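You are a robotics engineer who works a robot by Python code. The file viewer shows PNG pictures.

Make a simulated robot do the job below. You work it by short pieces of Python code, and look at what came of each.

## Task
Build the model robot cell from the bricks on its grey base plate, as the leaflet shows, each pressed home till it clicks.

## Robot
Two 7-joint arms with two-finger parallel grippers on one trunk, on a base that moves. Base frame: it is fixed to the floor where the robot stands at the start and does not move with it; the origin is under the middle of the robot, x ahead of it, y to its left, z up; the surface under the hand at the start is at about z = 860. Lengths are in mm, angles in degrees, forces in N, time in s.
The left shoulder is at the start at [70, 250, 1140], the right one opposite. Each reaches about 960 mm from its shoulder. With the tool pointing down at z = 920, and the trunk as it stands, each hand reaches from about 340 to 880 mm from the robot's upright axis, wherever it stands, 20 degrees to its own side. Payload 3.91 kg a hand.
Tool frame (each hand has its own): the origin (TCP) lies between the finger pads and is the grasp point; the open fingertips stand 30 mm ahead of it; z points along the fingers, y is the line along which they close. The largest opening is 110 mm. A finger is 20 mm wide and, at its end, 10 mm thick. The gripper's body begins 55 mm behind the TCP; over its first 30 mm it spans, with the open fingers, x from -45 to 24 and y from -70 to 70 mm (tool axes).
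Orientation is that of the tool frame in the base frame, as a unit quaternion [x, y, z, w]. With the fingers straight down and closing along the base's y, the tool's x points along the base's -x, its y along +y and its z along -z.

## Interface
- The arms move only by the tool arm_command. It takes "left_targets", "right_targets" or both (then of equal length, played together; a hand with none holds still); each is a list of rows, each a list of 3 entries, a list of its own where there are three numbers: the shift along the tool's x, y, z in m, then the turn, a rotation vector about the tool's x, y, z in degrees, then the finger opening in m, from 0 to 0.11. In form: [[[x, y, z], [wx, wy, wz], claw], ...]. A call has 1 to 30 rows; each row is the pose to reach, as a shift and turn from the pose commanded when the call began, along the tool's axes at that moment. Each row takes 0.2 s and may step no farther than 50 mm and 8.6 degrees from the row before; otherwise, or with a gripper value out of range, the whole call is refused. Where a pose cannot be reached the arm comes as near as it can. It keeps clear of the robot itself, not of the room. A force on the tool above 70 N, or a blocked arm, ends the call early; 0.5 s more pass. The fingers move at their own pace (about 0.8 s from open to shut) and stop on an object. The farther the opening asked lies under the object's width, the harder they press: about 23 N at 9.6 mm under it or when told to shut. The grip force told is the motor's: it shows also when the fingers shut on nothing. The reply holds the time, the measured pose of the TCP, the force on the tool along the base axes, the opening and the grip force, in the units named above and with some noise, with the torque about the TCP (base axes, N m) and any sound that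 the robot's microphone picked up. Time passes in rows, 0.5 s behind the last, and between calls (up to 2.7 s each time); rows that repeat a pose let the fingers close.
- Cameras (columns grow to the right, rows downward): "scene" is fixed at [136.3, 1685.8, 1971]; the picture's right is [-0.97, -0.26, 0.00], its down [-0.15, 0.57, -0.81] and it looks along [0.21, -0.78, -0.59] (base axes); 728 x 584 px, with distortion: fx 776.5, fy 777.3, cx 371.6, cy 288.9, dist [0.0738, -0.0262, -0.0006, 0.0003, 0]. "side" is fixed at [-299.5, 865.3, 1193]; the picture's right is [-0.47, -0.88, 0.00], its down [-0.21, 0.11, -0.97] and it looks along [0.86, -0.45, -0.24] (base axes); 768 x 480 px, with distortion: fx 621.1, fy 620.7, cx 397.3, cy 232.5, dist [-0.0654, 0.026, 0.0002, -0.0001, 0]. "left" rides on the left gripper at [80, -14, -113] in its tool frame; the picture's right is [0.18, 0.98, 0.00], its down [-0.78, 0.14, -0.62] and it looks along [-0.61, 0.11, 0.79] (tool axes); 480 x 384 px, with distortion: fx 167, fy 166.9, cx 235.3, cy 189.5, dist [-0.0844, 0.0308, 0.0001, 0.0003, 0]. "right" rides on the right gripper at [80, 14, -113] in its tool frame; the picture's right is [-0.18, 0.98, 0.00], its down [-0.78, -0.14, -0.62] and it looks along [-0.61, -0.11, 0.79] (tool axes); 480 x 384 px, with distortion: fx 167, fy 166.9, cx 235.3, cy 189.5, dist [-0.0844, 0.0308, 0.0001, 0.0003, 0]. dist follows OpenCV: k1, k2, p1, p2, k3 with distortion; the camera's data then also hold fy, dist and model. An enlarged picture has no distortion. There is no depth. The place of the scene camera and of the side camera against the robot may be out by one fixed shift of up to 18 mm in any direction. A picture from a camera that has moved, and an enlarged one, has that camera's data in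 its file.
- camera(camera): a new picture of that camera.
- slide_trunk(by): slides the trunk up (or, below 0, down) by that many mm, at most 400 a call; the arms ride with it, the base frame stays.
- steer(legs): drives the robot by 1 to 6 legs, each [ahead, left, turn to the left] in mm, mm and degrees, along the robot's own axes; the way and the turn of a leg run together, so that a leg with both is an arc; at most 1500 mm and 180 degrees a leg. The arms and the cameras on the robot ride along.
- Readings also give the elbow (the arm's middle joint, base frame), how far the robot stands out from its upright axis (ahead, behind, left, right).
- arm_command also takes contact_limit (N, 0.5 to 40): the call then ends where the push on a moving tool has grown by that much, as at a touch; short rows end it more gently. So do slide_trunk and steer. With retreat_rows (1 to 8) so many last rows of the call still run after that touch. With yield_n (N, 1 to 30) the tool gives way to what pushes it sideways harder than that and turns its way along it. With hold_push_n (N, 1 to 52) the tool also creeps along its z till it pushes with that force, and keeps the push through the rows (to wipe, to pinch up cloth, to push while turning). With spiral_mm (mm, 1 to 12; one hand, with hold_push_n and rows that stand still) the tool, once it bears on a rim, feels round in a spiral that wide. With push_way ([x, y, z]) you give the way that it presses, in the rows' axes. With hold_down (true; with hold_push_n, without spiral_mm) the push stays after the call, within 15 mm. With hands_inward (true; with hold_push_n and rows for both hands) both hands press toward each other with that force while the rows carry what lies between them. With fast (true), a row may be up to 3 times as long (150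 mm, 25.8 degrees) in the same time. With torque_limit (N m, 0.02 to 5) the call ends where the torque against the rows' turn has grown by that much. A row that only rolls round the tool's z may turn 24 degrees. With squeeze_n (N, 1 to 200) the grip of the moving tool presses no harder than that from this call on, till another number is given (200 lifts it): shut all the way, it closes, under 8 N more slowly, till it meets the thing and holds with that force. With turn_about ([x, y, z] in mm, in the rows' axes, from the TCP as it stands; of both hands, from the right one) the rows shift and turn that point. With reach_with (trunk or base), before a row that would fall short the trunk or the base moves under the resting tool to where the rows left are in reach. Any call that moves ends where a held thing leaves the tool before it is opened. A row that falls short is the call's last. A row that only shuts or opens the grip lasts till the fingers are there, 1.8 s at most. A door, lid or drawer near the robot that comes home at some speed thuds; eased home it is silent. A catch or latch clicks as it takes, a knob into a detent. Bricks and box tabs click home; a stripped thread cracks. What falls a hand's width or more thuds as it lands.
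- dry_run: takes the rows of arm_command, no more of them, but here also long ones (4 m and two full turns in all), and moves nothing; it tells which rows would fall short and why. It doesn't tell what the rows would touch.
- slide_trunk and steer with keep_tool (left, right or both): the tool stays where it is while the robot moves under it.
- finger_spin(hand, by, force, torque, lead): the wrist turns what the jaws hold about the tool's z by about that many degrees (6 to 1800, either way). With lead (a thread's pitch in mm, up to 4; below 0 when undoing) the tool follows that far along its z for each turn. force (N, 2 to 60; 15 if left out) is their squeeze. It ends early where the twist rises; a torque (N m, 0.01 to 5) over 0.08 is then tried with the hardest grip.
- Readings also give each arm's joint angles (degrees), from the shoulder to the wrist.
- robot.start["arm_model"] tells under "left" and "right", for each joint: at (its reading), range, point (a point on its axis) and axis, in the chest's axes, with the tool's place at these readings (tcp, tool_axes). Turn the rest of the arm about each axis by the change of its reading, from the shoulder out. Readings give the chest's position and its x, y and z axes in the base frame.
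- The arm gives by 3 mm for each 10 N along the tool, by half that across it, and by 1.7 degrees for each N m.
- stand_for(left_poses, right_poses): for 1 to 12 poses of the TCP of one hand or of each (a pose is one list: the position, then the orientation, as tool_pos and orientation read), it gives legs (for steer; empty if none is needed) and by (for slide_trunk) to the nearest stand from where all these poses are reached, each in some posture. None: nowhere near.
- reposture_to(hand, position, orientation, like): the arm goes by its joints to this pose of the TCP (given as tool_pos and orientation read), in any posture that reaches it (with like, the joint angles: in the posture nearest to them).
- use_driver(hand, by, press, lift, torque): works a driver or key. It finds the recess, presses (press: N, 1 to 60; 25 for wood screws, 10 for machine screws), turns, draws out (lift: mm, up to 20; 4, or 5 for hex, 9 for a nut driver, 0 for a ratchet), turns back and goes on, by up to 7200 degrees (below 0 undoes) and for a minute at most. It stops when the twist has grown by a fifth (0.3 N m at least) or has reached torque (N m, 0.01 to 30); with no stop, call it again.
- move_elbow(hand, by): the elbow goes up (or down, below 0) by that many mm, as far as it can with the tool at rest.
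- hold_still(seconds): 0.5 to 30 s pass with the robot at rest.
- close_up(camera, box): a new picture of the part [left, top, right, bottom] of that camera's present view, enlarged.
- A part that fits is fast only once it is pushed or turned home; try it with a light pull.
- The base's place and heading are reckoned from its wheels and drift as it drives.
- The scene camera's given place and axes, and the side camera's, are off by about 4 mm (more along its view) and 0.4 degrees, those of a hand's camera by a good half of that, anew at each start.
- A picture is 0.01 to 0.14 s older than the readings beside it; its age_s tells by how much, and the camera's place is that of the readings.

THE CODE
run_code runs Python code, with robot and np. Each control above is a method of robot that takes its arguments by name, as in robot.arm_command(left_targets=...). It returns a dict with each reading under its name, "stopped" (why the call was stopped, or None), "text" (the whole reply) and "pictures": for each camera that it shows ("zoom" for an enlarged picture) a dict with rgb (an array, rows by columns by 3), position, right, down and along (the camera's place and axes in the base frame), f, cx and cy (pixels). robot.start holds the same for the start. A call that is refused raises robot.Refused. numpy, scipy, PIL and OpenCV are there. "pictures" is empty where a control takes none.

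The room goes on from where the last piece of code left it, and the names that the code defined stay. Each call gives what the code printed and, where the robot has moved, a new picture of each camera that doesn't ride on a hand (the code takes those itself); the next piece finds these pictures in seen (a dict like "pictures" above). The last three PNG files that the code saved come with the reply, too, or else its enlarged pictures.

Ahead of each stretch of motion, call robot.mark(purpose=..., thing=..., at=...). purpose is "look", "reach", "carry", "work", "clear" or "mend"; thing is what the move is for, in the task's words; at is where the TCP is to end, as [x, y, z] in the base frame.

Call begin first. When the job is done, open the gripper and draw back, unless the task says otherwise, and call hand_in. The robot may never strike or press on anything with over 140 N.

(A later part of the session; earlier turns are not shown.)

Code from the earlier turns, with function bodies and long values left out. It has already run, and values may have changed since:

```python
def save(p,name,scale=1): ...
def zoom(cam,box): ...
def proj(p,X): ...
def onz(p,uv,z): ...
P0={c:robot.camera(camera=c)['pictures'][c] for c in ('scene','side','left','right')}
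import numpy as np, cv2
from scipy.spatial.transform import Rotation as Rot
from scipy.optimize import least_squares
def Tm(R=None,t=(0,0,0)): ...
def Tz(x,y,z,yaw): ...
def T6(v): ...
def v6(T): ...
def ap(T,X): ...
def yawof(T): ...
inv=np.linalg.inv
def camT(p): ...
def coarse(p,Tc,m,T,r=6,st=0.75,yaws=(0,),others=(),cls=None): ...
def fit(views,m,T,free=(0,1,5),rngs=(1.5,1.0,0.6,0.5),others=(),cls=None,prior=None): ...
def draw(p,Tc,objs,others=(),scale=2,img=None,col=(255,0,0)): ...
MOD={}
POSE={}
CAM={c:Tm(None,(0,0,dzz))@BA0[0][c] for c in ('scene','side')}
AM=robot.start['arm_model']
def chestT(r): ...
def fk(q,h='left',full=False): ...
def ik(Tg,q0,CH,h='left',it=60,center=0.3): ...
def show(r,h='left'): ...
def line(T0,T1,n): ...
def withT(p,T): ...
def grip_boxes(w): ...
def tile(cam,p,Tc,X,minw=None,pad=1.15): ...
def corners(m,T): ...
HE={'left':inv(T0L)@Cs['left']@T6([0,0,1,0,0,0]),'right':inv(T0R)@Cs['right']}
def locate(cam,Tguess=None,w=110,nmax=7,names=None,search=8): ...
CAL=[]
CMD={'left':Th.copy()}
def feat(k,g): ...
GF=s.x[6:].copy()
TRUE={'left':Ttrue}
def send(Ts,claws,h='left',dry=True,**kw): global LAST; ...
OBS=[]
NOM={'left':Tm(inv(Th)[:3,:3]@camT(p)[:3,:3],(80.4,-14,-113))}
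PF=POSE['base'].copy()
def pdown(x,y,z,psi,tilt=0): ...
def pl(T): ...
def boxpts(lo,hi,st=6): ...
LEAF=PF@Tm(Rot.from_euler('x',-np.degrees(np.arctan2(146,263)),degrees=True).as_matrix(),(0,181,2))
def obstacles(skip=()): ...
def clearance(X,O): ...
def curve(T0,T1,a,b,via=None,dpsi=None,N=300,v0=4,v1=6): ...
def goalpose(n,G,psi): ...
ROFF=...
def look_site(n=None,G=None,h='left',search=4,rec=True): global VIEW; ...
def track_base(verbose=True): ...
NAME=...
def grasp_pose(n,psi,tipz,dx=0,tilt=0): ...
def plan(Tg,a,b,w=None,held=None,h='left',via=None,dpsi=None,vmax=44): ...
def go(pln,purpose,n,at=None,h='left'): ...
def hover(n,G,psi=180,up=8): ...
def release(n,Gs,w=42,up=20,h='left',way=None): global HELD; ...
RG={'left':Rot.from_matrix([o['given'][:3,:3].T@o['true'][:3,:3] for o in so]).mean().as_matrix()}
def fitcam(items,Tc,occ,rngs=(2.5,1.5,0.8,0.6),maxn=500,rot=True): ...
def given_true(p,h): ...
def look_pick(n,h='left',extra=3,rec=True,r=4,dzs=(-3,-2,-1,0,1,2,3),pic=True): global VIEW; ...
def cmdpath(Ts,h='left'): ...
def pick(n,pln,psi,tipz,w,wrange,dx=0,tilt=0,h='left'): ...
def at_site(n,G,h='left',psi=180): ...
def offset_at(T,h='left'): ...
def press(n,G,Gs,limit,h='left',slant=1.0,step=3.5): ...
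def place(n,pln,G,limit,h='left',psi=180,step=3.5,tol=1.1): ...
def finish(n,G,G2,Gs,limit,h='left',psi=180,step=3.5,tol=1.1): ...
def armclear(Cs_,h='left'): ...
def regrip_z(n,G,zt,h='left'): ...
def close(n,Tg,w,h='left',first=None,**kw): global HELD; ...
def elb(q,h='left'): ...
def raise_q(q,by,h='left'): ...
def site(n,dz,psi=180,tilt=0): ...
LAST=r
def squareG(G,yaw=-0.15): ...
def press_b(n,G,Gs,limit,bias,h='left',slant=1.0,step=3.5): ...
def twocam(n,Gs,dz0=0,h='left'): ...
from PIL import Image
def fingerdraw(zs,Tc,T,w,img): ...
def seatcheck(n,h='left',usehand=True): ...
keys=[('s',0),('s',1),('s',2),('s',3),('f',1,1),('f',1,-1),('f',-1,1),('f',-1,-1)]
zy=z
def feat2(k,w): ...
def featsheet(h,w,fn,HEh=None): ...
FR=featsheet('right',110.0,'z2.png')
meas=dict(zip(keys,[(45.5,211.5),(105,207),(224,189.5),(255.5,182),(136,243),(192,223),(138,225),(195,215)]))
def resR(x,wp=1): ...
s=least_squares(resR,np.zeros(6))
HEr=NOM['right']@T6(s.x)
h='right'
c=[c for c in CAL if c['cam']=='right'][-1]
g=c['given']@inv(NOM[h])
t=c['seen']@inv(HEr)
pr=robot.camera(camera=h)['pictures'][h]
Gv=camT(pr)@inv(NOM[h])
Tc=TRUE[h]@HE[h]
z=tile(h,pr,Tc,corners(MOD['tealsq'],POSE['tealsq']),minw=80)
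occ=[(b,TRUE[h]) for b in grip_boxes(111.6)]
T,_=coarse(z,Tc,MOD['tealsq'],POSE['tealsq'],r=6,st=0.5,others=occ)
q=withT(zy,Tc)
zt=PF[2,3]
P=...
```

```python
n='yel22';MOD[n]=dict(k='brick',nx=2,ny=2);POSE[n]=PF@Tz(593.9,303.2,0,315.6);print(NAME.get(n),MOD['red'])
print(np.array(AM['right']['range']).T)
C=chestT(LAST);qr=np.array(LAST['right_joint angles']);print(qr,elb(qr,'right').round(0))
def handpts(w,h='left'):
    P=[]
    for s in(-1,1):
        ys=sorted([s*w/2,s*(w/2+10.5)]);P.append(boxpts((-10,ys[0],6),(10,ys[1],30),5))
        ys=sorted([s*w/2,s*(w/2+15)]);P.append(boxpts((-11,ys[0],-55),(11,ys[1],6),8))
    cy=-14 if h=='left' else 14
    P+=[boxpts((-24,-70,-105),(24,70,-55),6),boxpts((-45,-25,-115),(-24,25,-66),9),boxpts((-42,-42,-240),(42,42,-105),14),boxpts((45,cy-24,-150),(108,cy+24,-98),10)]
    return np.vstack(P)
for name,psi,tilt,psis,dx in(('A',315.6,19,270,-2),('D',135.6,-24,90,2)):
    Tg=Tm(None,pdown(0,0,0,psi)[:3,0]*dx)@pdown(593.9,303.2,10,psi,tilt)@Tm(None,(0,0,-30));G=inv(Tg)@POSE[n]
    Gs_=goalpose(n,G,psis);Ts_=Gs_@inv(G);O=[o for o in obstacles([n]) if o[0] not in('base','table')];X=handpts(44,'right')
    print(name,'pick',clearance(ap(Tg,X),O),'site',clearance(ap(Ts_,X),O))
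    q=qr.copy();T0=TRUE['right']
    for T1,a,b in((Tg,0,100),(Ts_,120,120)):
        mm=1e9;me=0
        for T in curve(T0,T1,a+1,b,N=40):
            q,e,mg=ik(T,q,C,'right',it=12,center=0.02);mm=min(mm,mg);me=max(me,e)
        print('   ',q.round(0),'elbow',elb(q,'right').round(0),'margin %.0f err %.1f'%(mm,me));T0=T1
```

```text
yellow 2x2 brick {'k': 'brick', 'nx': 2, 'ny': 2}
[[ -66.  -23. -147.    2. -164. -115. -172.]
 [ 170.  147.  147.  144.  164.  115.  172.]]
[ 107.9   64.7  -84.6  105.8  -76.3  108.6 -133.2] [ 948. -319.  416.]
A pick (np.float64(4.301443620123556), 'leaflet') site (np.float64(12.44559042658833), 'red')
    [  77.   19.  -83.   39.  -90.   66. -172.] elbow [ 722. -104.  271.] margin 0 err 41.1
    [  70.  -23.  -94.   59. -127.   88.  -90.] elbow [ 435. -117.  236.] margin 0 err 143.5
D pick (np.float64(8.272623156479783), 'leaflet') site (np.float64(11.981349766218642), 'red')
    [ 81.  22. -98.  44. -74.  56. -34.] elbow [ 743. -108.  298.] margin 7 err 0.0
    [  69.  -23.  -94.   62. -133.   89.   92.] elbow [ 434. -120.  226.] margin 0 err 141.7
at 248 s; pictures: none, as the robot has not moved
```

```python
def handpts(w,h='left'):
    P=[]
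    for s in(-1,1):
        ys=sorted([s*w/2,s*(w/2+10.5)]);P.append(boxpts((-10,ys[0],6),(10,ys[1],30),5))
        ys=sorted([s*w/2,s*(w/2+15)]);P.append(boxpts((-11,ys[0],-55),(11,ys[1],6),8))
    cy=-14 if h=='left' else 14
    P+=[boxpts((-24,-58,-105),(24,58,-55),6),boxpts((-45,-25,-115),(-24,25,-66),9),boxpts((-42,-42,-240),(42,42,-105),14),boxpts((45,cy-24,-150),(108,cy+24,-98),10)]
    return np.vstack(P)
print({k:v for k,v in LAST.items() if k not in('pictures','text') and 'left_' not in k and 'right_' not in k})
print('leaflet',v6(inv(PF)@LEAF).round(1))
h='left';C=chestT(LAST);ql=np.array(LAST['left_joint angles']);O=[o for o in obstacles([n]) if o[0] not in('base','table')]
for tilt in(19,22):
    Tg=grasp_pose(n,315.6,10,-2,tilt);G=inv(Tg)@POSE[n];Ts_=goalpose(n,G,270)@inv(G);X=handpts(44)
    print(tilt,'pick',clearance(ap(Tg,X),O),'site',clearance(ap(Ts_,X),O))
Tg=grasp_pose(n,315.6,10,-2,19);G=inv(Tg)@POSE[n];Ts_=goalpose(n,G,270)@inv(G)
qq=lambda T:[float(v) for v in list(T[:3,3])+list(Rot.from_matrix(T[:3,:3]).as_quat())]
print(robot.stand_for(left_poses=[qq(Tg),qq(Ts_)])['text'])
Tup=pdown(-40,-95,215,270,19)
for s_,f_ in((240,0),(280,0),(320,0),(280,30),(240,40)):
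    q=ql.copy()
    for T in curve(TRUE[h],Tup,40,1,N=20): q,e,mg=ik(T,q,C,h,it=10,center=0.02)
    D=Tm(None,PF[:3,:3]@np.array([s_,f_,0.]));C2=D@C;T0=D@Tup;print('shift',s_,f_,'up',q.round(0))
    for T1,a,b in((Tg,1,100),(Ts_,120,100)):
        mm=1e9;me=0
        for T in curve(T0,T1,a,b,N=40):
            q,e,mg=ik(T,q,C2,h,it=12,center=0.02);mm=min(mm,mg);me=max(me,e)
        print('   ',q.round(0),'elbow',ap(inv(PF)@C2,fk(q,h,True)[1][3]).round(0),'margin %.0f err %.1f'%(mm,me));T0=T1
```

```text
{'stopped': None, 't': 248.1, "left joints allow a turn about the tool's z of": [220.0, -120.0], 'trunk travel left (down, up)': [-651.0, 289.0], 'robot x, y, heading': [38.4, 18.6, 20.4], 'stands out': [574.0, 290.0, 724.0, 678.0], 'chest position': [45.5, 19.5, 1214.9], 'chest axes': [[0.9374, 0.3482, -0.0026], [-0.3482, 0.9374, -0.0002], [0.0024, 0.0011, 1.0]]}
leaflet [  0. 181.   2. -29.  -0.   0.]
19 pick (np.float64(14.67064819918493), 'leaflet') site (np.float64(12.44559042658833), 'red')
22 pick (np.float64(17.172946494269887), 'leaflet') site (np.float64(12.124819735960001), 'red')
legs: [[225.0, -225.0, 0.0]]
by: 0.0
shift 240 0 up [ 90.  94. -82. 140.  81. -83.  52.]
    [ 79. -12. -92.  18.  67. -77.  84.] elbow [453. -57. 284.] margin 4 err 0.0
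    [  79.  100. -101.  110.   78.  -50.   18.] elbow [ -77. -445.  365.] margin 11 err 0.0
shift 280 0 up [ 90.  94. -82. 140.  81. -83.  52.]
    [ 79.  -2. -92.  32.  66. -79.  88.] elbow [428. -40. 283.] margin 4 err 0.0
    [  79.  101. -102.  104.   83.  -49.   10.] elbow [ -37. -451.  365.] margin 21 err 0.0
shift 320 0 up [ 90.  94. -82. 140.  81. -83.  52.]
    [ 79.   5. -92.  40.  66. -79.  90.] elbow [422. -35. 283.] margin 4 err 0.0
    [  79.  101. -102.   98.   88.  -49.    2.] elbow [   3. -453.  365.] margin 26 err 0.0
shift 280 30 up [ 90.  94. -82. 140.  81. -83.  52.]
    [ 80.   4. -93.  46.  66. -82.  96.] elbow [388.  -5. 284.] margin 4 err 0.0
    [  81.  105. -104.  108.   82.  -49.   10.] elbow [ -34. -451.  366.] margin 25 err 0.0
shift 240 40 up [ 90.  94. -82. 140.  81. -83.  52.]
    [ 80.  -1. -94.  43.  66. -82.  98.] elbow [381.   1. 284.] margin 4 err 0.0
    [  82.  106. -105.  115.   76.  -50.   18.] elbow [ -73. -446.  366.] margin 21 err 0.0
at 248 s; pictures: scene, side
```

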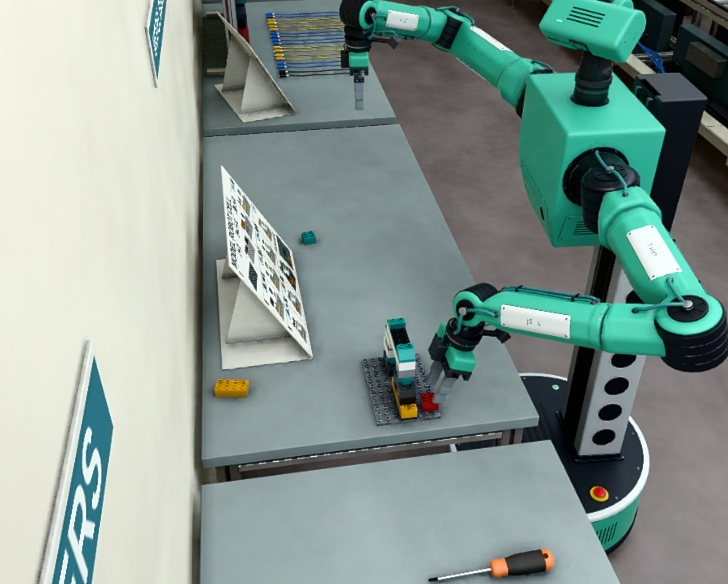

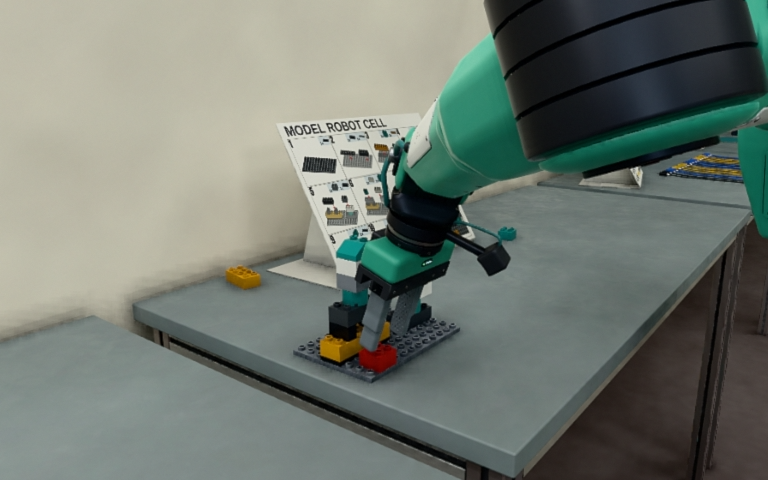

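```python
ps=robot.camera(camera='scene')['pictures']['scene'];q=withT(ps,CAM['scene'])
for nm,uv in dict(front0=(537,418),front1=(397,124),back0=(203,460),back1=(204,137),next_front=(395,118),next_far=(342,10)).items():
    print(nm,ap(inv(PF),onz(q,np.array(uv,float),PF[2,3])).round(0))
print('robot centre',ap(inv(PF),np.array([38.4,18.6,0])).round(0),'heading',20.4-yawof(PF))
save(zoom('scene',[380,200,728,560])['rgb'],'z1.png')
Tup=Tm(None,-TRUE['left'][:3,2]*72)@TRUE['left'];print(pl(Tup))
O=obstacles()
print([ '%.0f %s'%clearance(ap(Tm(None,PF[:3,0]*s_)@Tup,handpts(44)),O) for s_ in range(0,360,30)])
```

```text
front0 [[-131. -244.    0.]]
front1 [[1274. -249.    0.]]
back0 [[-128.  406.    0.]]
back1 [[1276.  398.    0.]]
next_front [[1324. -252.    0.]]
next_far [[2557. -247.    0.]]
robot centre [ 322. -522. -858.] heading 85.32800621814334
xyz [-69.02 -80.52 138.05] psi 269.70 z-axis [-0.   18.81]
['53 white28', '53 white28', '53 white28', '53 white28', '53 tealp', '53 tealp', '53 tealp', '62 tealp', '82 tealp', '104 whiteB', '106 table', '106 table']
at 248 s; pictures: z1.png
```

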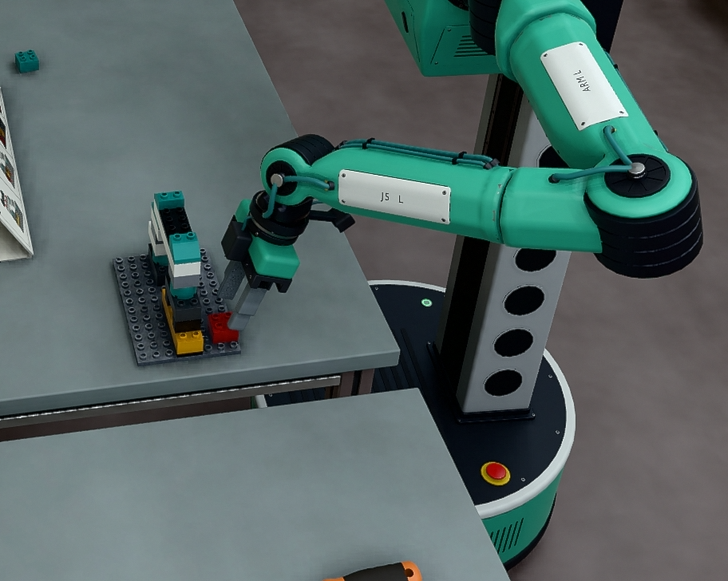

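```python
h='left'
robot.mark(purpose='clear',thing=NAME['red'],at=Tup[:3,3].round().tolist())
Cup=Tm(None,-TRUE[h][:3,2]*72)@CMD[h]
r=send(line(CMD[h],Cup,4),[44]*4,h)
look_site(None,None,h,rec=True)
p0=robot.camera(camera=h)['pictures'][h];Gv0=camT(p0)@inv(NOM[h]);r0=LAST;TRUE0=TRUE[h].copy();CMD0=CMD[h].copy()
pr0=robot.camera(camera='right')['pictures']['right']
robot.mark(purpose='reach',thing=NAME['yel22'],at=(TRUE[h][:3,3]+PF[:3,0]*330).round().tolist())
r=robot.steer(legs=[[27,-329,0]]);LAST=r;show(r,h);print(r['robot x, y, heading'],r['stopped'])
p1=robot.camera(camera=h)['pictures'][h];Gv1=camT(p1)@inv(NOM[h]);print('given before',pl(Gv0));print('given after ',pl(Gv1))
pr1=robot.camera(camera='right')['pictures']['right']
Image.fromarray(np.hstack([p1['rgb'],pr1['rgb']])).resize((1728,691),Image.LANCZOS).save('z1.png')
```

```text
t 249.3 stopped None | plate xyz [-65.91 -91.23 139.7 ] psi 270.26 zaxis [-0.    0.32 -0.95] | F [0.8, -0.3, 0.4] M [0.01, 0.0, -0.01] w 44.4 0.1 | q [81.9, 96.6, -89.8, 137.2, 70.4, -71.0, 48.6] elbow [-314. -427.  363.] chest [45.2, 19.3, 1214.9]
    left joints allow a turn about the tool's z of : [220.0, -120.0]
seen tool xyz [-68.86 -80.77 138.36] psi 269.70 z-axis [-0.01 18.8 ] | expected xyz [-69.02 -80.52 138.05] psi 269.70 z-axis [-0.   18.81] {'base': [(400, 0.44), (400, 0.35), (400, 0.46), (400, 0.36)], 'red': [(275, 0.69)]}
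   cmd xyz [-70.07 -85.41 144.82] psi 269.75 z-axis [ 0.15 18.51] | given xyz [-70.9  -83.85 140.69] psi 269.92 z-axis [-0.01 18.87]
t 251.9 stopped None | plate xyz [269.86 -88.8  140.8 ] psi 270.0 zaxis [-0.    0.32 -0.95] | F [0.4, 0.4, 0.3] M [0.04, 0.02, 0.02] w 44.4 0.0 | q [81.9, 96.6, -89.8, 137.2, 70.4, -71.0, 48.7] elbow [  24. -425.  363.] chest [188.0, -282.2, 1216.2]
[187.8, -286.9, 20.5] None
given before xyz [-70.9  -83.85 140.69] psi 269.92 z-axis [-0.01 18.87]
given after  xyz [263.81 -81.84 140.78] psi 269.75 z-axis [-0.03 18.76]
at 252 s; pictures: scene, side, z1.png
```

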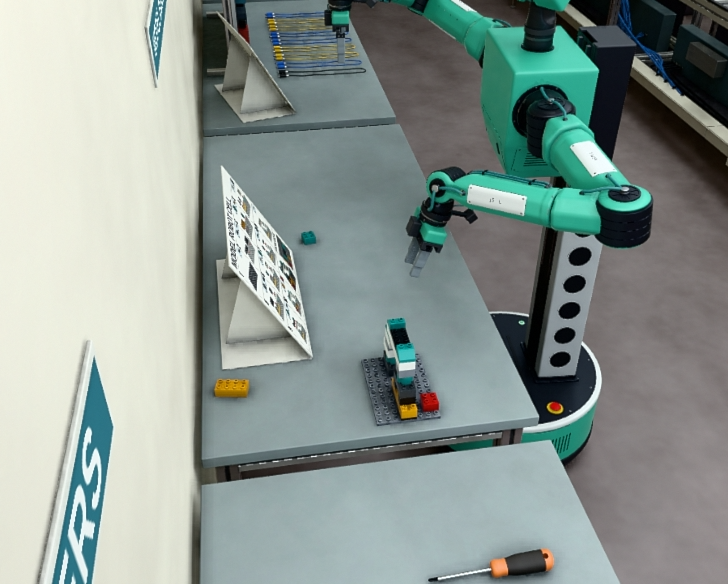

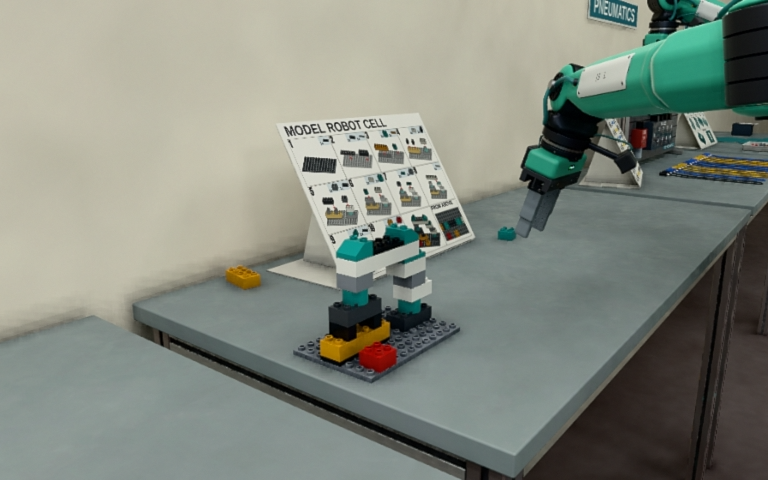

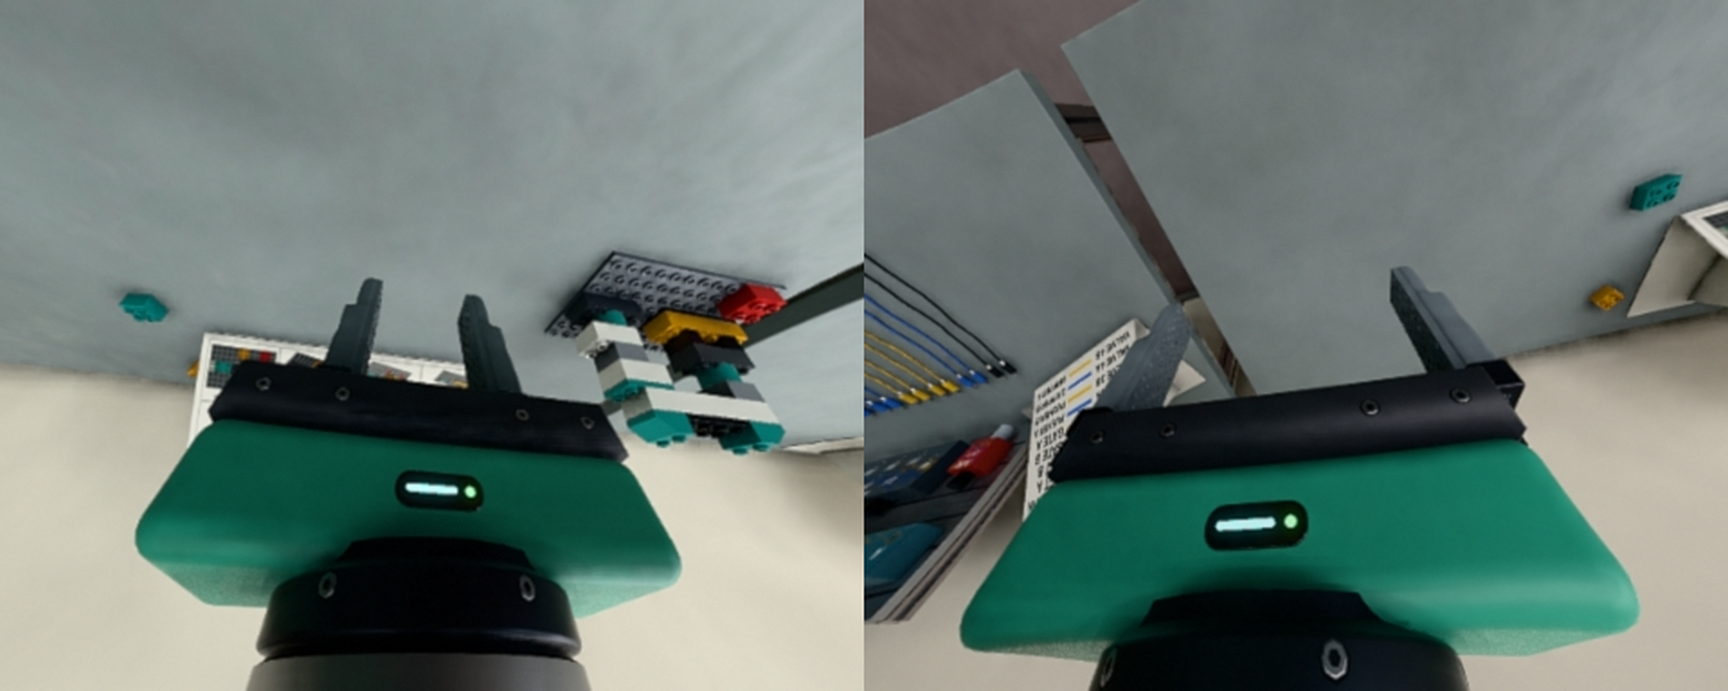

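```python
h='left';D=Gv1@inv(Gv0);Tguess=D@TRUE0
Tc,p,items,info=locate(h,Tguess@HE[h],w=46,names=['base','tealsq','white28','whiteA','whiteB','yel26','red','slopeA'],search=8)
T1=Tc@inv(HE[h]);print('guess',pl(Tguess));print('seen ',pl(T1),info)
Dtrue=T1@inv(TRUE0);print('true drive',v6(inv(PF)@Dtrue@PF).round(2),'odometry',v6(inv(PF)@D@PF).round(2))
ims=[draw(z,Tc,[(MOD[k],POSE[k]) for k in MOD if k!='yel22'],others=[],scale=1.2) for z,k in items[:2]]
# right camera, carried by the same drive
Gr0=camT(pr0)@inv(NOM['right']);Tr=Dtrue@Tm(Gr0[:3,:3]@RG['right'],Gr0[:3,3]+t[:3,3]-g[:3,3]);Tcr=Tr@HE['right']
zz=[tile('right',pr1,Tcr,corners(MOD[k],POSE[k]),minw=80) for k in('tealsq','yel22')]
for z,k in zip(zz,('tealsq','yel22')):
    T,_=coarse(z,Tcr,MOD[k],POSE[k],r=10,st=0.7,others=[]);T,info=fit([(z,Tcr)],MOD[k],T,others=[],rngs=(2,1.2,0.8))
    print(k,'from the right camera',v6(inv(PF)@T).round(2),'stored',v6(inv(PF)@POSE[k]).round(2),info)
    ims.append(draw(z,Tcr,[(MOD[k],T)],[],scale=1.2))
save(np.vstack([np.hstack(ims[:2]),np.hstack(ims[2:])]),'z1.png')
```

```text
guess xyz [265.86 -78.76 138.44] psi 269.52 z-axis [-0.04 18.69]
seen  xyz [261.86 -82.48 138.57] psi 269.62 z-axis [-0.01 18.77] {'base': [(500, 0.56)], 'tealsq': [(244, 0.51)], 'white28': [(207, 0.35)], 'whiteA': [(140, 0.26)], 'whiteB': [(201, 0.54)], 'yel26': [(306, 0.51)], 'red': [(248, 0.53)], 'slopeA': [(119, 0.69)]}
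true drive [330.75  -1.87   0.14  -0.03   0.03  -0.07] odometry [334.74   1.55  -0.17  -0.11   0.08  -0.15]
tealsq from the right camera [ 590.25  128.25    0.     -0.     -0.   -170.98] stored [ 589.57  129.56    0.     -0.     -0.   -170.82] {'rms': 0.45, 'n': 265, 'nvis': 282}
yel22 from the right camera [594.8  300.99   0.     0.     0.   -44.91] stored [593.9 303.2   0.    0.    0.  -44.4] {'rms': 0.41, 'n': 265, 'nvis': 280}
at 252 s; pictures: z1.png
```

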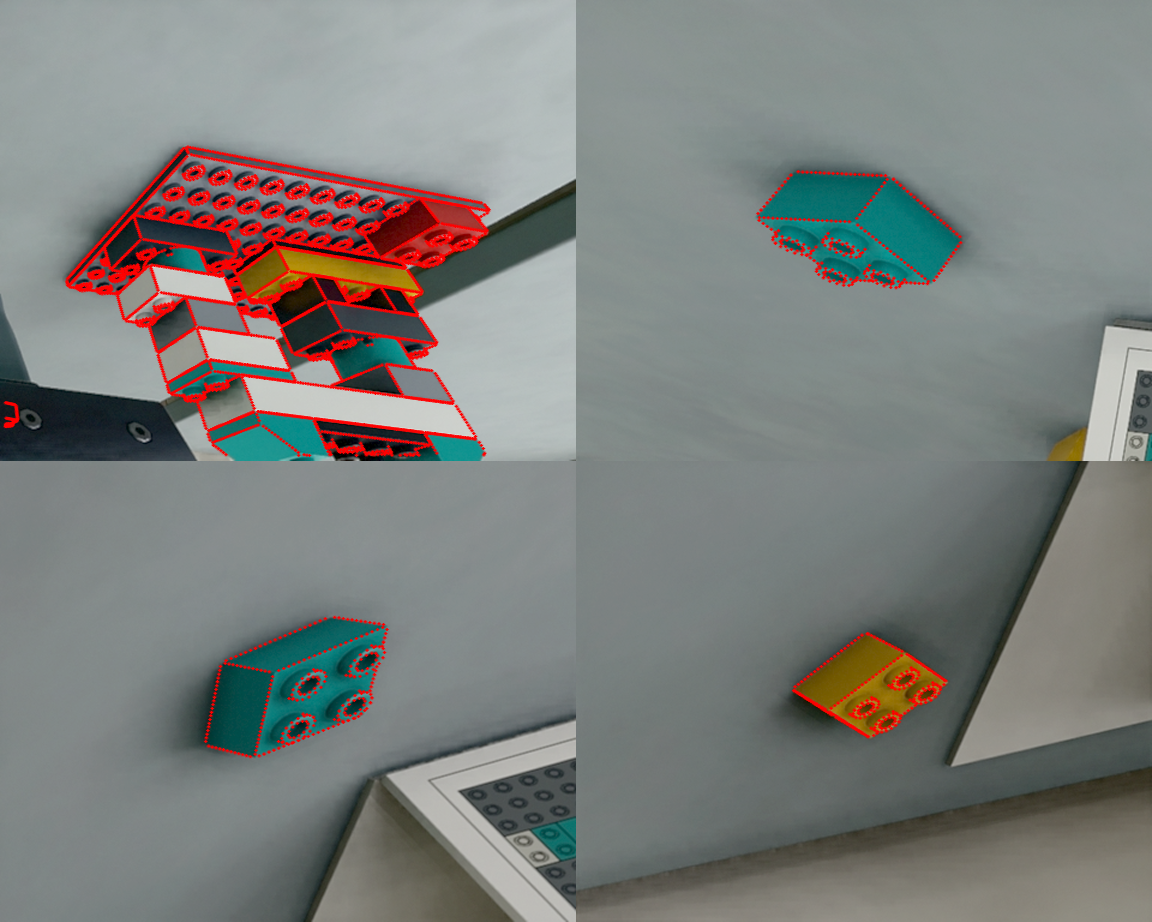

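```python
TRUE['left']=T1.copy();CMD['left']=Dtrue@CMD0
for o in OBS:
    if o['h']=='left' and not o.get('moved'):
        o['cmd']=Dtrue@o['cmd'];o['true']=Dtrue@o['true'];o['given']=D@o['given'];o['moved']=True
n='yel22';POSE[n]=PF@Tz(594.1,302.4,0,315.2)
def curve(T0,T1,a,b,via=None,dpsi=None,N=300):
    """smooth arch from T0 to T1; a, b: heights, or vectors (plate axes), along which it leaves and arrives"""
    from scipy.interpolate import BSpline
    p0,p1=T0[:3,3],T1[:3,3];up=np.array([0,0,1.])
    A=up*a if np.isscalar(a) else PF[:3,:3]@np.array(a,float);B=up*b if np.isscalar(b) else PF[:3,:3]@np.array(b,float)
    C=[p0,p0+A*0.5,p0+A]+([np.array(v) for v in via] if via is not None else [(p0+A)*.7+(p1+B)*.3,(p0+A)*.3+(p1+B)*.7])+[p1+B,p1+B*0.5,p1]
    C=np.array(C);k=3;kn=np.r_[[0]*k,np.linspace(0,1,len(C)-k+1),[1]*k];X=BSpline(kn,C,k)(np.linspace(0,1,N))
    hs=np.r_[0,np.cumsum(np.linalg.norm(np.diff(X[:,:2],axis=0),axis=1))];u=hs/hs[-1] if hs[-1]>1 else np.linspace(0,1,N)
    u=np.clip((u-UR[0])/(UR[1]-UR[0]),0,1);u=u if UR==(0,1) else 0.5*u+0.5*u*u*(3-2*u)
    if dpsi is None: dpsi=(yawof(T1)-yawof(T0)+180)%360-180
    Rz=Rot.from_euler('z',(dpsi*u)[:,None],degrees=True);Re=Rot.from_matrix(T0[:3,:3].T@Rot.from_euler('z',-dpsi,degrees=True).as_matrix()@T1[:3,:3]).as_rotvec()
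    R=Rz.as_matrix()@T0[:3,:3]@Rot.from_rotvec(u[:,None]*Re).as_matrix()
    return [Tm(R[i],X[i]) for i in range(N)]
UR=(0,0.85);TILT=21
Tg=grasp_pose(n,315.2,10.3,-2,TILT)
pln=plan(Tg,(50,25,4),(34,-34,85),w=48,via=[(480,25,150),(625,175,150)],vmax=42);armclear(pln[1])
O=[o for o in obstacles([n]) if o[0]=='leaflet'];print([round(clearance(ap(T,handpts(48)),O)[0]) for T in pln[0]])
```

```text
19 rows to xyz [600.31 296.23  38.31] psi 315.20 z-axis [-14.57  14.47]
clear: 107 table, 108 table, 109 table, 111 table, 113 table, 114 table, 116 table, 117 table, 105 tealsq, 94 tealsq, 87 leaflet, 77 leaflet, 63 leaflet, 47 leaflet, 43 leaflet, 31 yel22, 9 yel22, 8 yel22, 7 table
ik: worst err 0.0, least margin 7 at row 1, end q [ 81.   9. -95.  48.  66. -79.  93.]
every row is in reach
arm axis clears by 108 (leaflet); last elbow [406. -33. 283.]
[265, 258, 247, 233, 217, 198, 178, 156, 131, 106, 87, 77, 63, 47, 44, 33, 20, 16, 16]
at 252 s; pictures: scene, side
```

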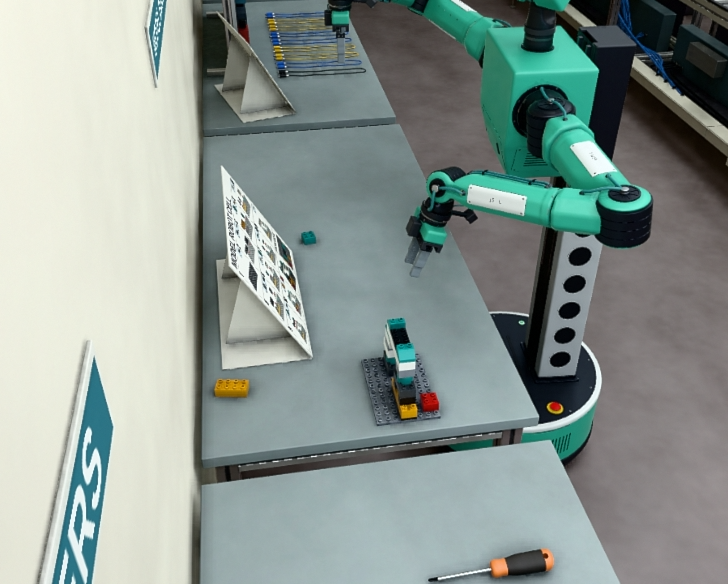

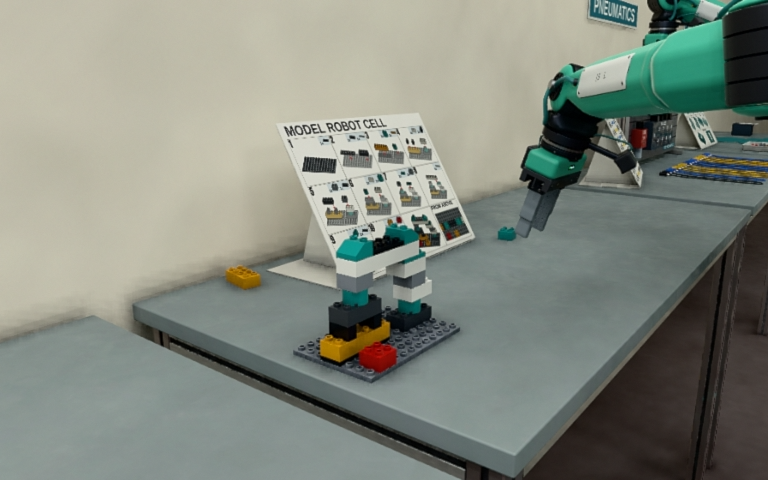

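```python
E=ap(LEAF,np.array([[544,0,z_] for z_ in np.linspace(0,200,21)]));ims=[]
for cam,p_,Tc_ in(('right',pr1,Tcr),('side',P0['side'],CAM['side']),('left',p1,TRUE['left']@HE['left'])):
    z=tile(cam,p_,Tc_,E[:14],pad=1.3,minw=90);a=np.ascontiguousarray(z['rgb']).copy();uv=proj(withT(z,Tc_),E)
    for u_ in uv: cv2.circle(a,(int(round(u_[0])),int(round(u_[1]))),1,(255,0,0),-1)
    ims.append(cv2.resize(a,(int(a.shape[1]*480/a.shape[0]),480)))
save(np.hstack(ims),'z1.png')
```

```text
at 252 s; pictures: z1.png
```

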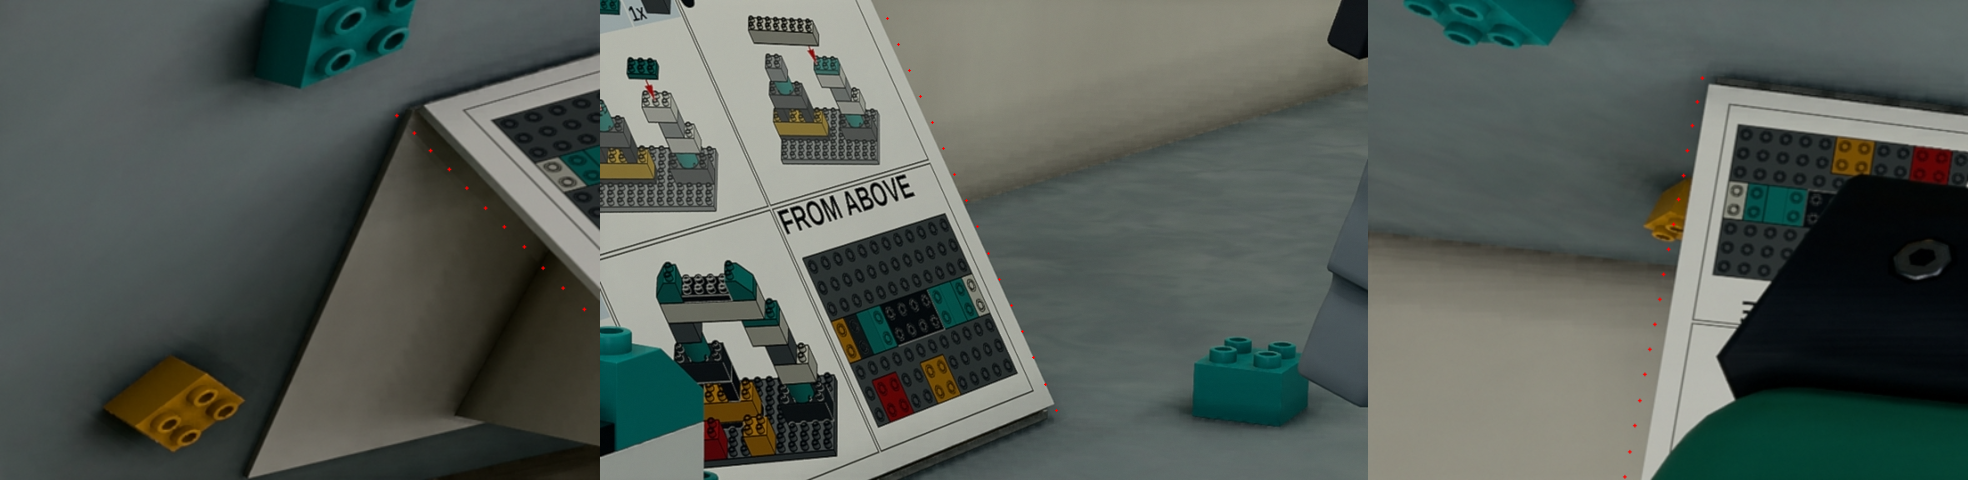

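```python
go(pln,'reach',n);G=look_pick(n,r=6,dzs=(-4,-3,-2,-1,0,1,2,3,4))
Tg=grasp_pose(n,315.2,10.3,-2,TILT);d=Tg[:3,3]-TRUE['left'][:3,3];print('left to go',d.round(2),pl(Tg))
assert np.linalg.norm(d[:2])<4.5 and abs(d[2])<4 and abs(LAST['left_ft_force'][2])<3
GR=close(n,Tg,20,first=[44,36]);assert 28<LAST['left_grip_width']<33
Gs,Thov=hover(n,GR,psi=270,up=9);UR=(0.12,0.85)
pln=plan(Thov,(30,-30,80),(0,-10,50),held=(n,GR),via=[(620,165,150),(400,-40,150),(130,-115,140),(10,-80,122)],vmax=44);armclear(pln[1])
```

```text
t 256.7 stopped None | plate xyz [602.24 293.13  39.2 ] psi 315.66 zaxis [-0.26  0.25 -0.93] | F [-0.5, -0.3, 0.0] M [0.0, 0.01, 0.01] w 47.5 0.0 | q [78.2, 8.5, -88.8, 46.8, 60.3, -81.7, 92.2] elbow [414. -38. 276.] chest [190.4, -283.5, 1215.2]
    left joints allow a turn about the tool's z of : [260.0, -80.0]
seen tool xyz [598.88 296.9   37.55] psi 315.13 z-axis [-14.93  14.57] | expected xyz [600.31 296.23  38.31] psi 315.20 z-axis [-14.57  14.47] {'yel22': [(257, 0.58)]}
   cmd xyz [596.91 291.49  44.77] psi 315.29 z-axis [-14.45  14.45] | given xyz [597.71 298.11  39.86] psi 315.34 z-axis [-14.9   14.68]
held yel22 in tool [ 6.95 -0.73 37.59] rot [  0.43 -21.35  -0.66] {'rms': 0.47, 'n': 275, 'nvis': 278}
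left to go [-0.03 -1.62  0.76] xyz [600.34 296.18  38.31] psi 314.60 z-axis [-14.42  14.62]
t 258.5 stopped None | plate xyz [603.65 292.36  41.3 ] psi 315.74 zaxis [-0.26  0.25 -0.93] | F [-0.9, -0.6, 0.5] M [0.02, 0.01, 0.01] w 30.6 22.9 | q [78.9, 8.5, -90.2, 46.7, 62.1, -81.2, 92.3] elbow [415. -39. 285.] chest [190.4, -283.5, 1214.7]
    left_mean force : [0.05, -0.29, 0.08]
    right_mean force : [0.01, 0.01, 0.13]
    left joints allow a turn about the tool's z of : [260.0, -80.0]
seen tool xyz [601.14 295.67  38.94] psi 315.21 z-axis [-14.7   14.31] | expected xyz [600.34 296.18  38.31] psi 315.13 z-axis [-14.93  14.57] {'yel22': [(211, 0.61)]}
   cmd xyz [598.36 290.77  45.53] psi 315.29 z-axis [-14.45  14.45] | given xyz [599.47 297.05  41.49] psi 315.42 z-axis [-14.66  14.42]
held yel22 in tool [ 4.86 -0.02 39.84] rot [  0.05 -20.98   0.37] {'rms': 0.54, 'n': 207, 'nvis': 215}
grip [ 5.17 -0.07 39.35]
28 rows to xyz [ -5.11 -49.73  53.99] psi 269.30 z-axis [ 0.05 20.51]
clear: 2 table, 10 table, 21 leaflet, 33 leaflet, 47 leaflet, 46 leaflet, 46 leaflet, 58 leaflet, 73 leaflet, 88 tealsq, 108 tealsq, 111 table, 110 table, 110 table, 109 table, 108 table, 106 table, 104 table, 102 table, 81 whiteB, 66 tealp, 60 white28, 50 greyB, 37 whiteA, 24 darkA, 20 yel26, 9 base, 5 base
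ik: worst err 0.0, least margin 6 at row 15, end q [  83.  104. -103.   98.   90.  -49.   -2.]
every row is in reach
arm axis clears by 113 (leaflet); last elbow [  21. -468.  370.]
at 259 s; pictures: scene, side, z1.png
```

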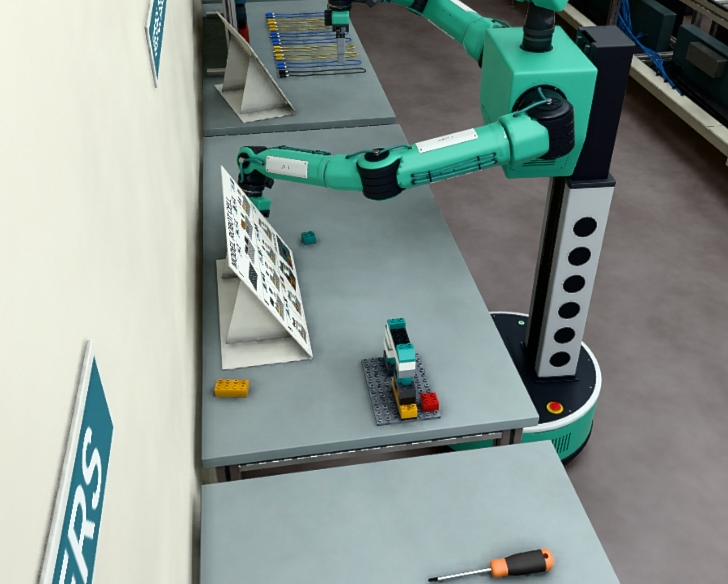

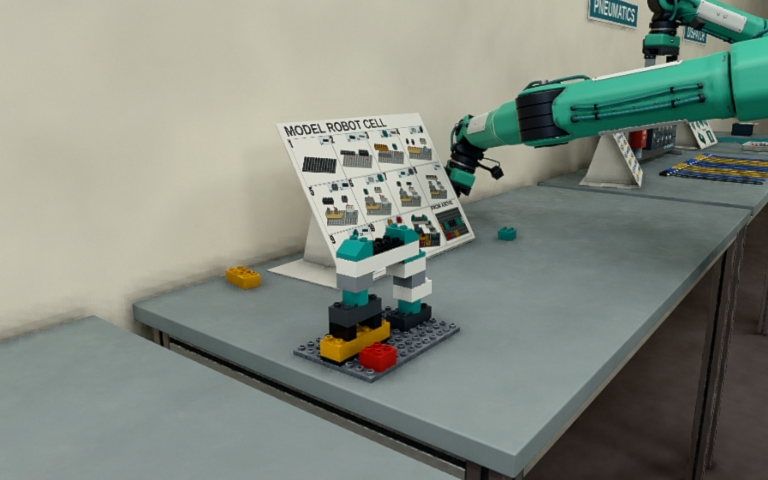

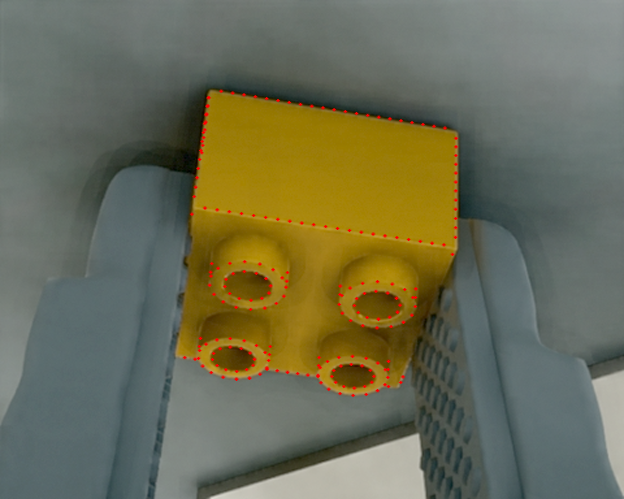

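```python
Gs,Thov=hover(n,GR,psi=270,up=10)
pln=plan(Thov,(30,-30,80),(0,-10,50),held=(n,GR),via=[(620,160,145),(400,-25,140),(130,-108,132),(10,-80,120)],vmax=44)
go(pln,'carry',n,Gs@inv(GR))
POSE[n]=TRUE['left']@GR;track_base();Gs=goalpose(n,GR,270)
look_site(n,GR,search=6,rec=False)
Gs,G2=at_site(n,GR,psi=270)
print('offset',(PF[:3,:3].T@(TRUE['left'][:3,3]-CMD['left'][:3,3])).round(2))
```

```text
27 rows to xyz [ -5.11 -49.73  54.99] psi 269.30 z-axis [ 0.05 20.51]
clear: 2 table, 10 table, 22 leaflet, 35 leaflet, 47 leaflet, 46 leaflet, 48 leaflet, 59 leaflet, 76 leaflet, 87 tealsq, 103 table, 102 table, 101 table, 100 table, 99 table, 98 table, 96 table, 95 table, 80 whiteB, 64 whiteB, 58 greyB, 51 greyB, 39 whiteA, 25 darkA, 20 yel26, 10 base, 6 base
ik: worst err 0.0, least margin 7 at row 15, end q [  82.  104. -102.   98.   90.  -49.   -2.]
every row is in reach
t 264.4 stopped None | plate xyz [ -0.34 -58.51  58.6 ] psi 269.74 zaxis [-0.01  0.35 -0.93] | F [0.1, -0.1, -0.5] M [0.0, -0.01, -0.01] w 30.6 23.4 | q [79.5, 103.5, -100.7, 98.7, 88.7, -48.1, -0.1] elbow [  22. -474.  373.] chest [187.6, -282.3, 1218.4]
    left joints allow a turn about the tool's z of : [170.0, -170.0]
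base plate [-4.86  7.52 -0.    0.    0.   -0.26] {'rms': 0.53, 'n': 1103, 'nvis': 1277}
seen tool xyz [ -8.04 -49.17  55.82] psi 269.44 z-axis [-0.33 20.52] | expected xyz [ -5.11 -49.73  54.99] psi 269.30 z-axis [ 0.05 20.51] {'base': [(296, 0.6), (45, 0.53), (400, 0.44), (294, 0.44)], 'red': [(256, 0.69)]}
   cmd xyz [ -6.63 -54.88  62.22] psi 269.39 z-axis [ 0.13 20.42] | given xyz [ -5.38 -50.39  57.17] psi 269.50 z-axis [-0.34 20.5 ]
base plate [-4.85  7.52 -0.    0.    0.   -0.26] {'rms': 0.52, 'n': 1134, 'nvis': 1290}
seen tool xyz [ -8.   -49.18  55.83] psi 269.45 z-axis [-0.35 20.55] | expected xyz [ -8.04 -49.17  55.82] psi 269.44 z-axis [-0.33 20.52] {'base': [(306, 0.59), (79, 0.5), (400, 0.43), (315, 0.43)], 'red': [(261, 0.65)]}
   cmd xyz [ -6.63 -54.88  62.22] psi 269.39 z-axis [ 0.13 20.42] | given xyz [ -5.38 -50.39  57.17] psi 269.50 z-axis [-0.34 20.5 ]
held yel22 in tool [ 5.27 -0.05 39.31] rot [  0.09 -20.98   0.26] {'rms': 0.54, 'n': 205, 'nvis': 216}
brick in seat frame (hand cam) [-0.46 -3.17 10.84 -0.33  0.04  0.15]
   two cameras [ 0.25 -3.   11.44 -0.33  0.03 -0.22] 202 118 0.61
offset [-1.37  5.69 -6.39]
at 264 s; pictures: scene, side, z1.png
```

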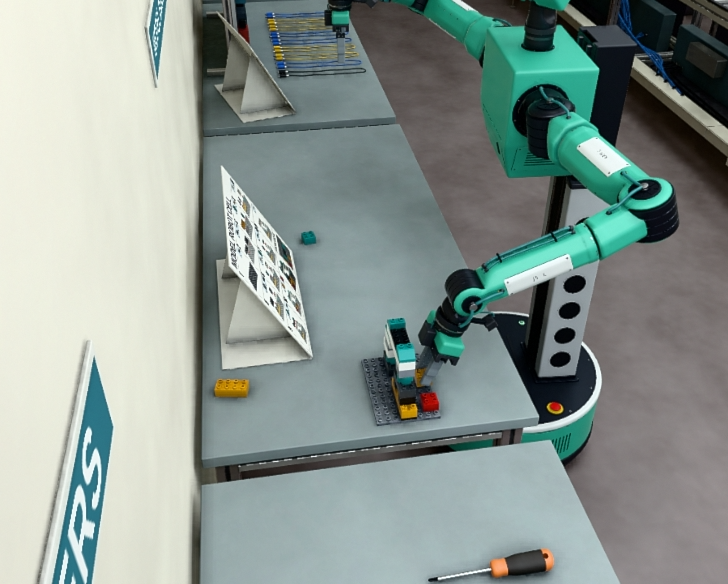

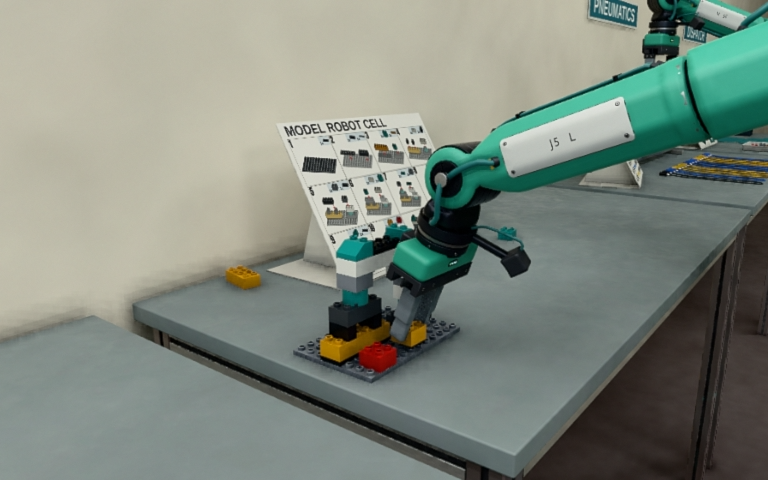

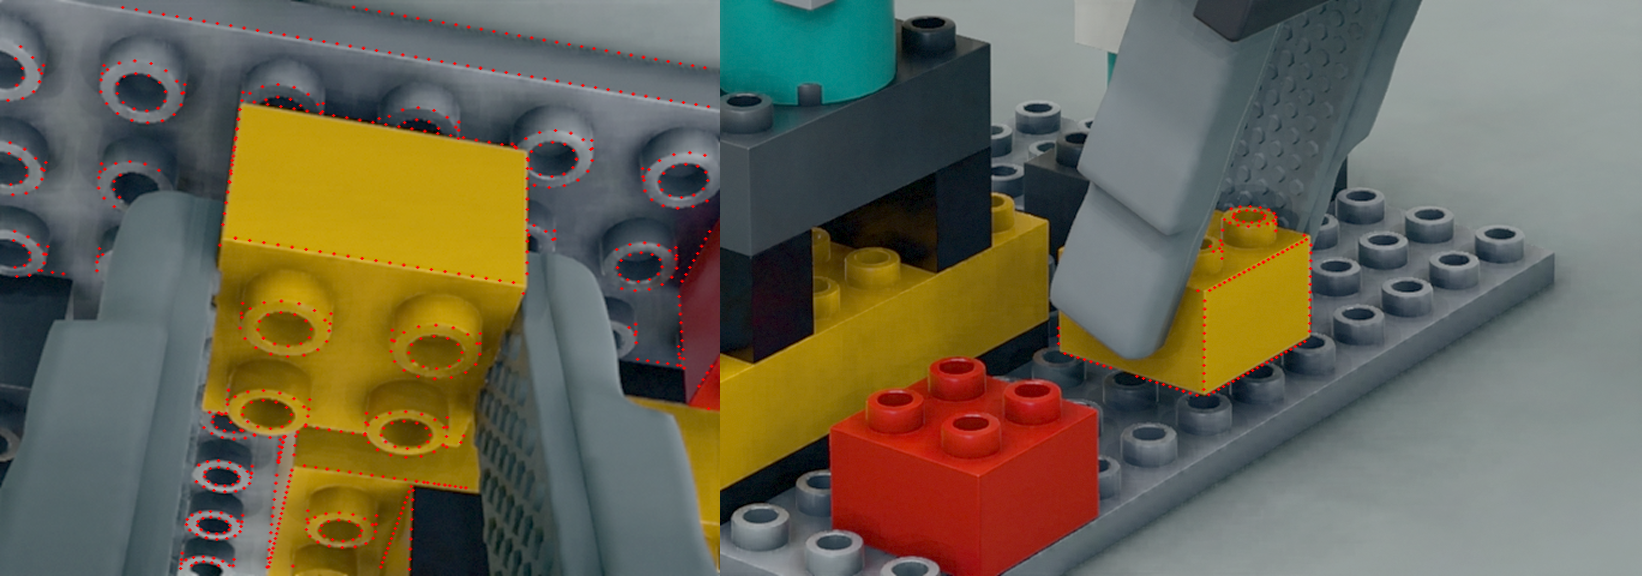

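```python
SLANT=np.array([-0.02,0.05,0.])
Gs,GR=finish(n,GR,G2,Gs,21,psi=270)
```

```text
t 265.9 stopped None | plate xyz [  4.84 -59.46  52.2 ] psi 269.72 zaxis [-0.01  0.35 -0.93] | F [0.0, 0.3, -0.7] M [0.01, 0.02, 0.04] w 30.6 23.2 | q [79.0, 103.2, -101.2, 99.1, 88.1, -47.1, 0.8] elbow [  21. -474.  371.] chest [187.6, -282.3, 1218.4]
    left joints allow a turn about the tool's z of : [170.0, -170.0]
seen tool xyz [ -4.1  -49.66  49.79] psi 269.46 z-axis [-0.36 20.52] | expected xyz [ -4.96 -49.19  50.5 ] psi 269.67 z-axis [-0.43 20.55] {'base': [(269, 0.66), (93, 0.42), (400, 0.47), (283, 0.39)], 'red': [(264, 0.71)]}
   cmd xyz [ -3.59 -54.88  56.89] psi 269.61 z-axis [ 0.05 20.42] | given xyz [ -1.79 -50.36  51.86] psi 269.46 z-axis [-0.27 20.55]
after trimming [ 0.49  0.9   5.48 -0.33  0.01 -0.21]
t 268.4 stopped stopped in row 10 (left hand): the force on the tool changed by as much as was asked; the commanded pose now lies on the row's line, as far along as the tool got | plate xyz [  2.08 -57.09  46.2 ] psi 270.08 zaxis [-0.    0.37 -0.93] | F [0.2, 2.2, 3.9] M [0.02, 0.01, 0.03] w 30.6 22.7 | q [78.3, 102.8, -101.6, 98.3, 88.7, -45.2, 0.4] elbow [  24. -468.  369.] chest [187.8, -281.9, 1217.1]
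    left joints allow a turn about the tool's z of : [170.0, -170.0]
    heard : click
    stopped in row 10 (left hand) : the force on the tool changed by as much as was asked; the commanded pose now lies on the row's line, as far along as the tool got
base plate [-5.58  8.85 -0.    0.    0.   -0.29] {'rms': 0.51, 'n': 947, 'nvis': 1125}
brick in seat frame (side cam) [ 0.   -0.    0.46 -0.21 -0.19  0.  ] {'rms': 0.49, 'n': 104, 'nvis': 108}
seen tool xyz [ -5.75 -47.84  44.4 ] psi 269.76 z-axis [-0.21 21.17] | expected xyz [ -4.97 -49.16  44.3 ] psi 269.67 z-axis [-0.44 20.52] {'base': [(250, 0.71), (75, 0.43), (400, 0.48), (259, 0.4)], 'red': [(255, 0.67)]}
   cmd xyz [ -4.46 -54.37  51.4 ] psi 269.82 z-axis [-0.03 20.42] | given xyz [ -2.32 -48.86  47.9 ] psi 269.77 z-axis [-0.16 21.14]
tool over its seat place [ 0.18 -0.    0.1 ]
at 268 s; pictures: scene, side, z2.png
```

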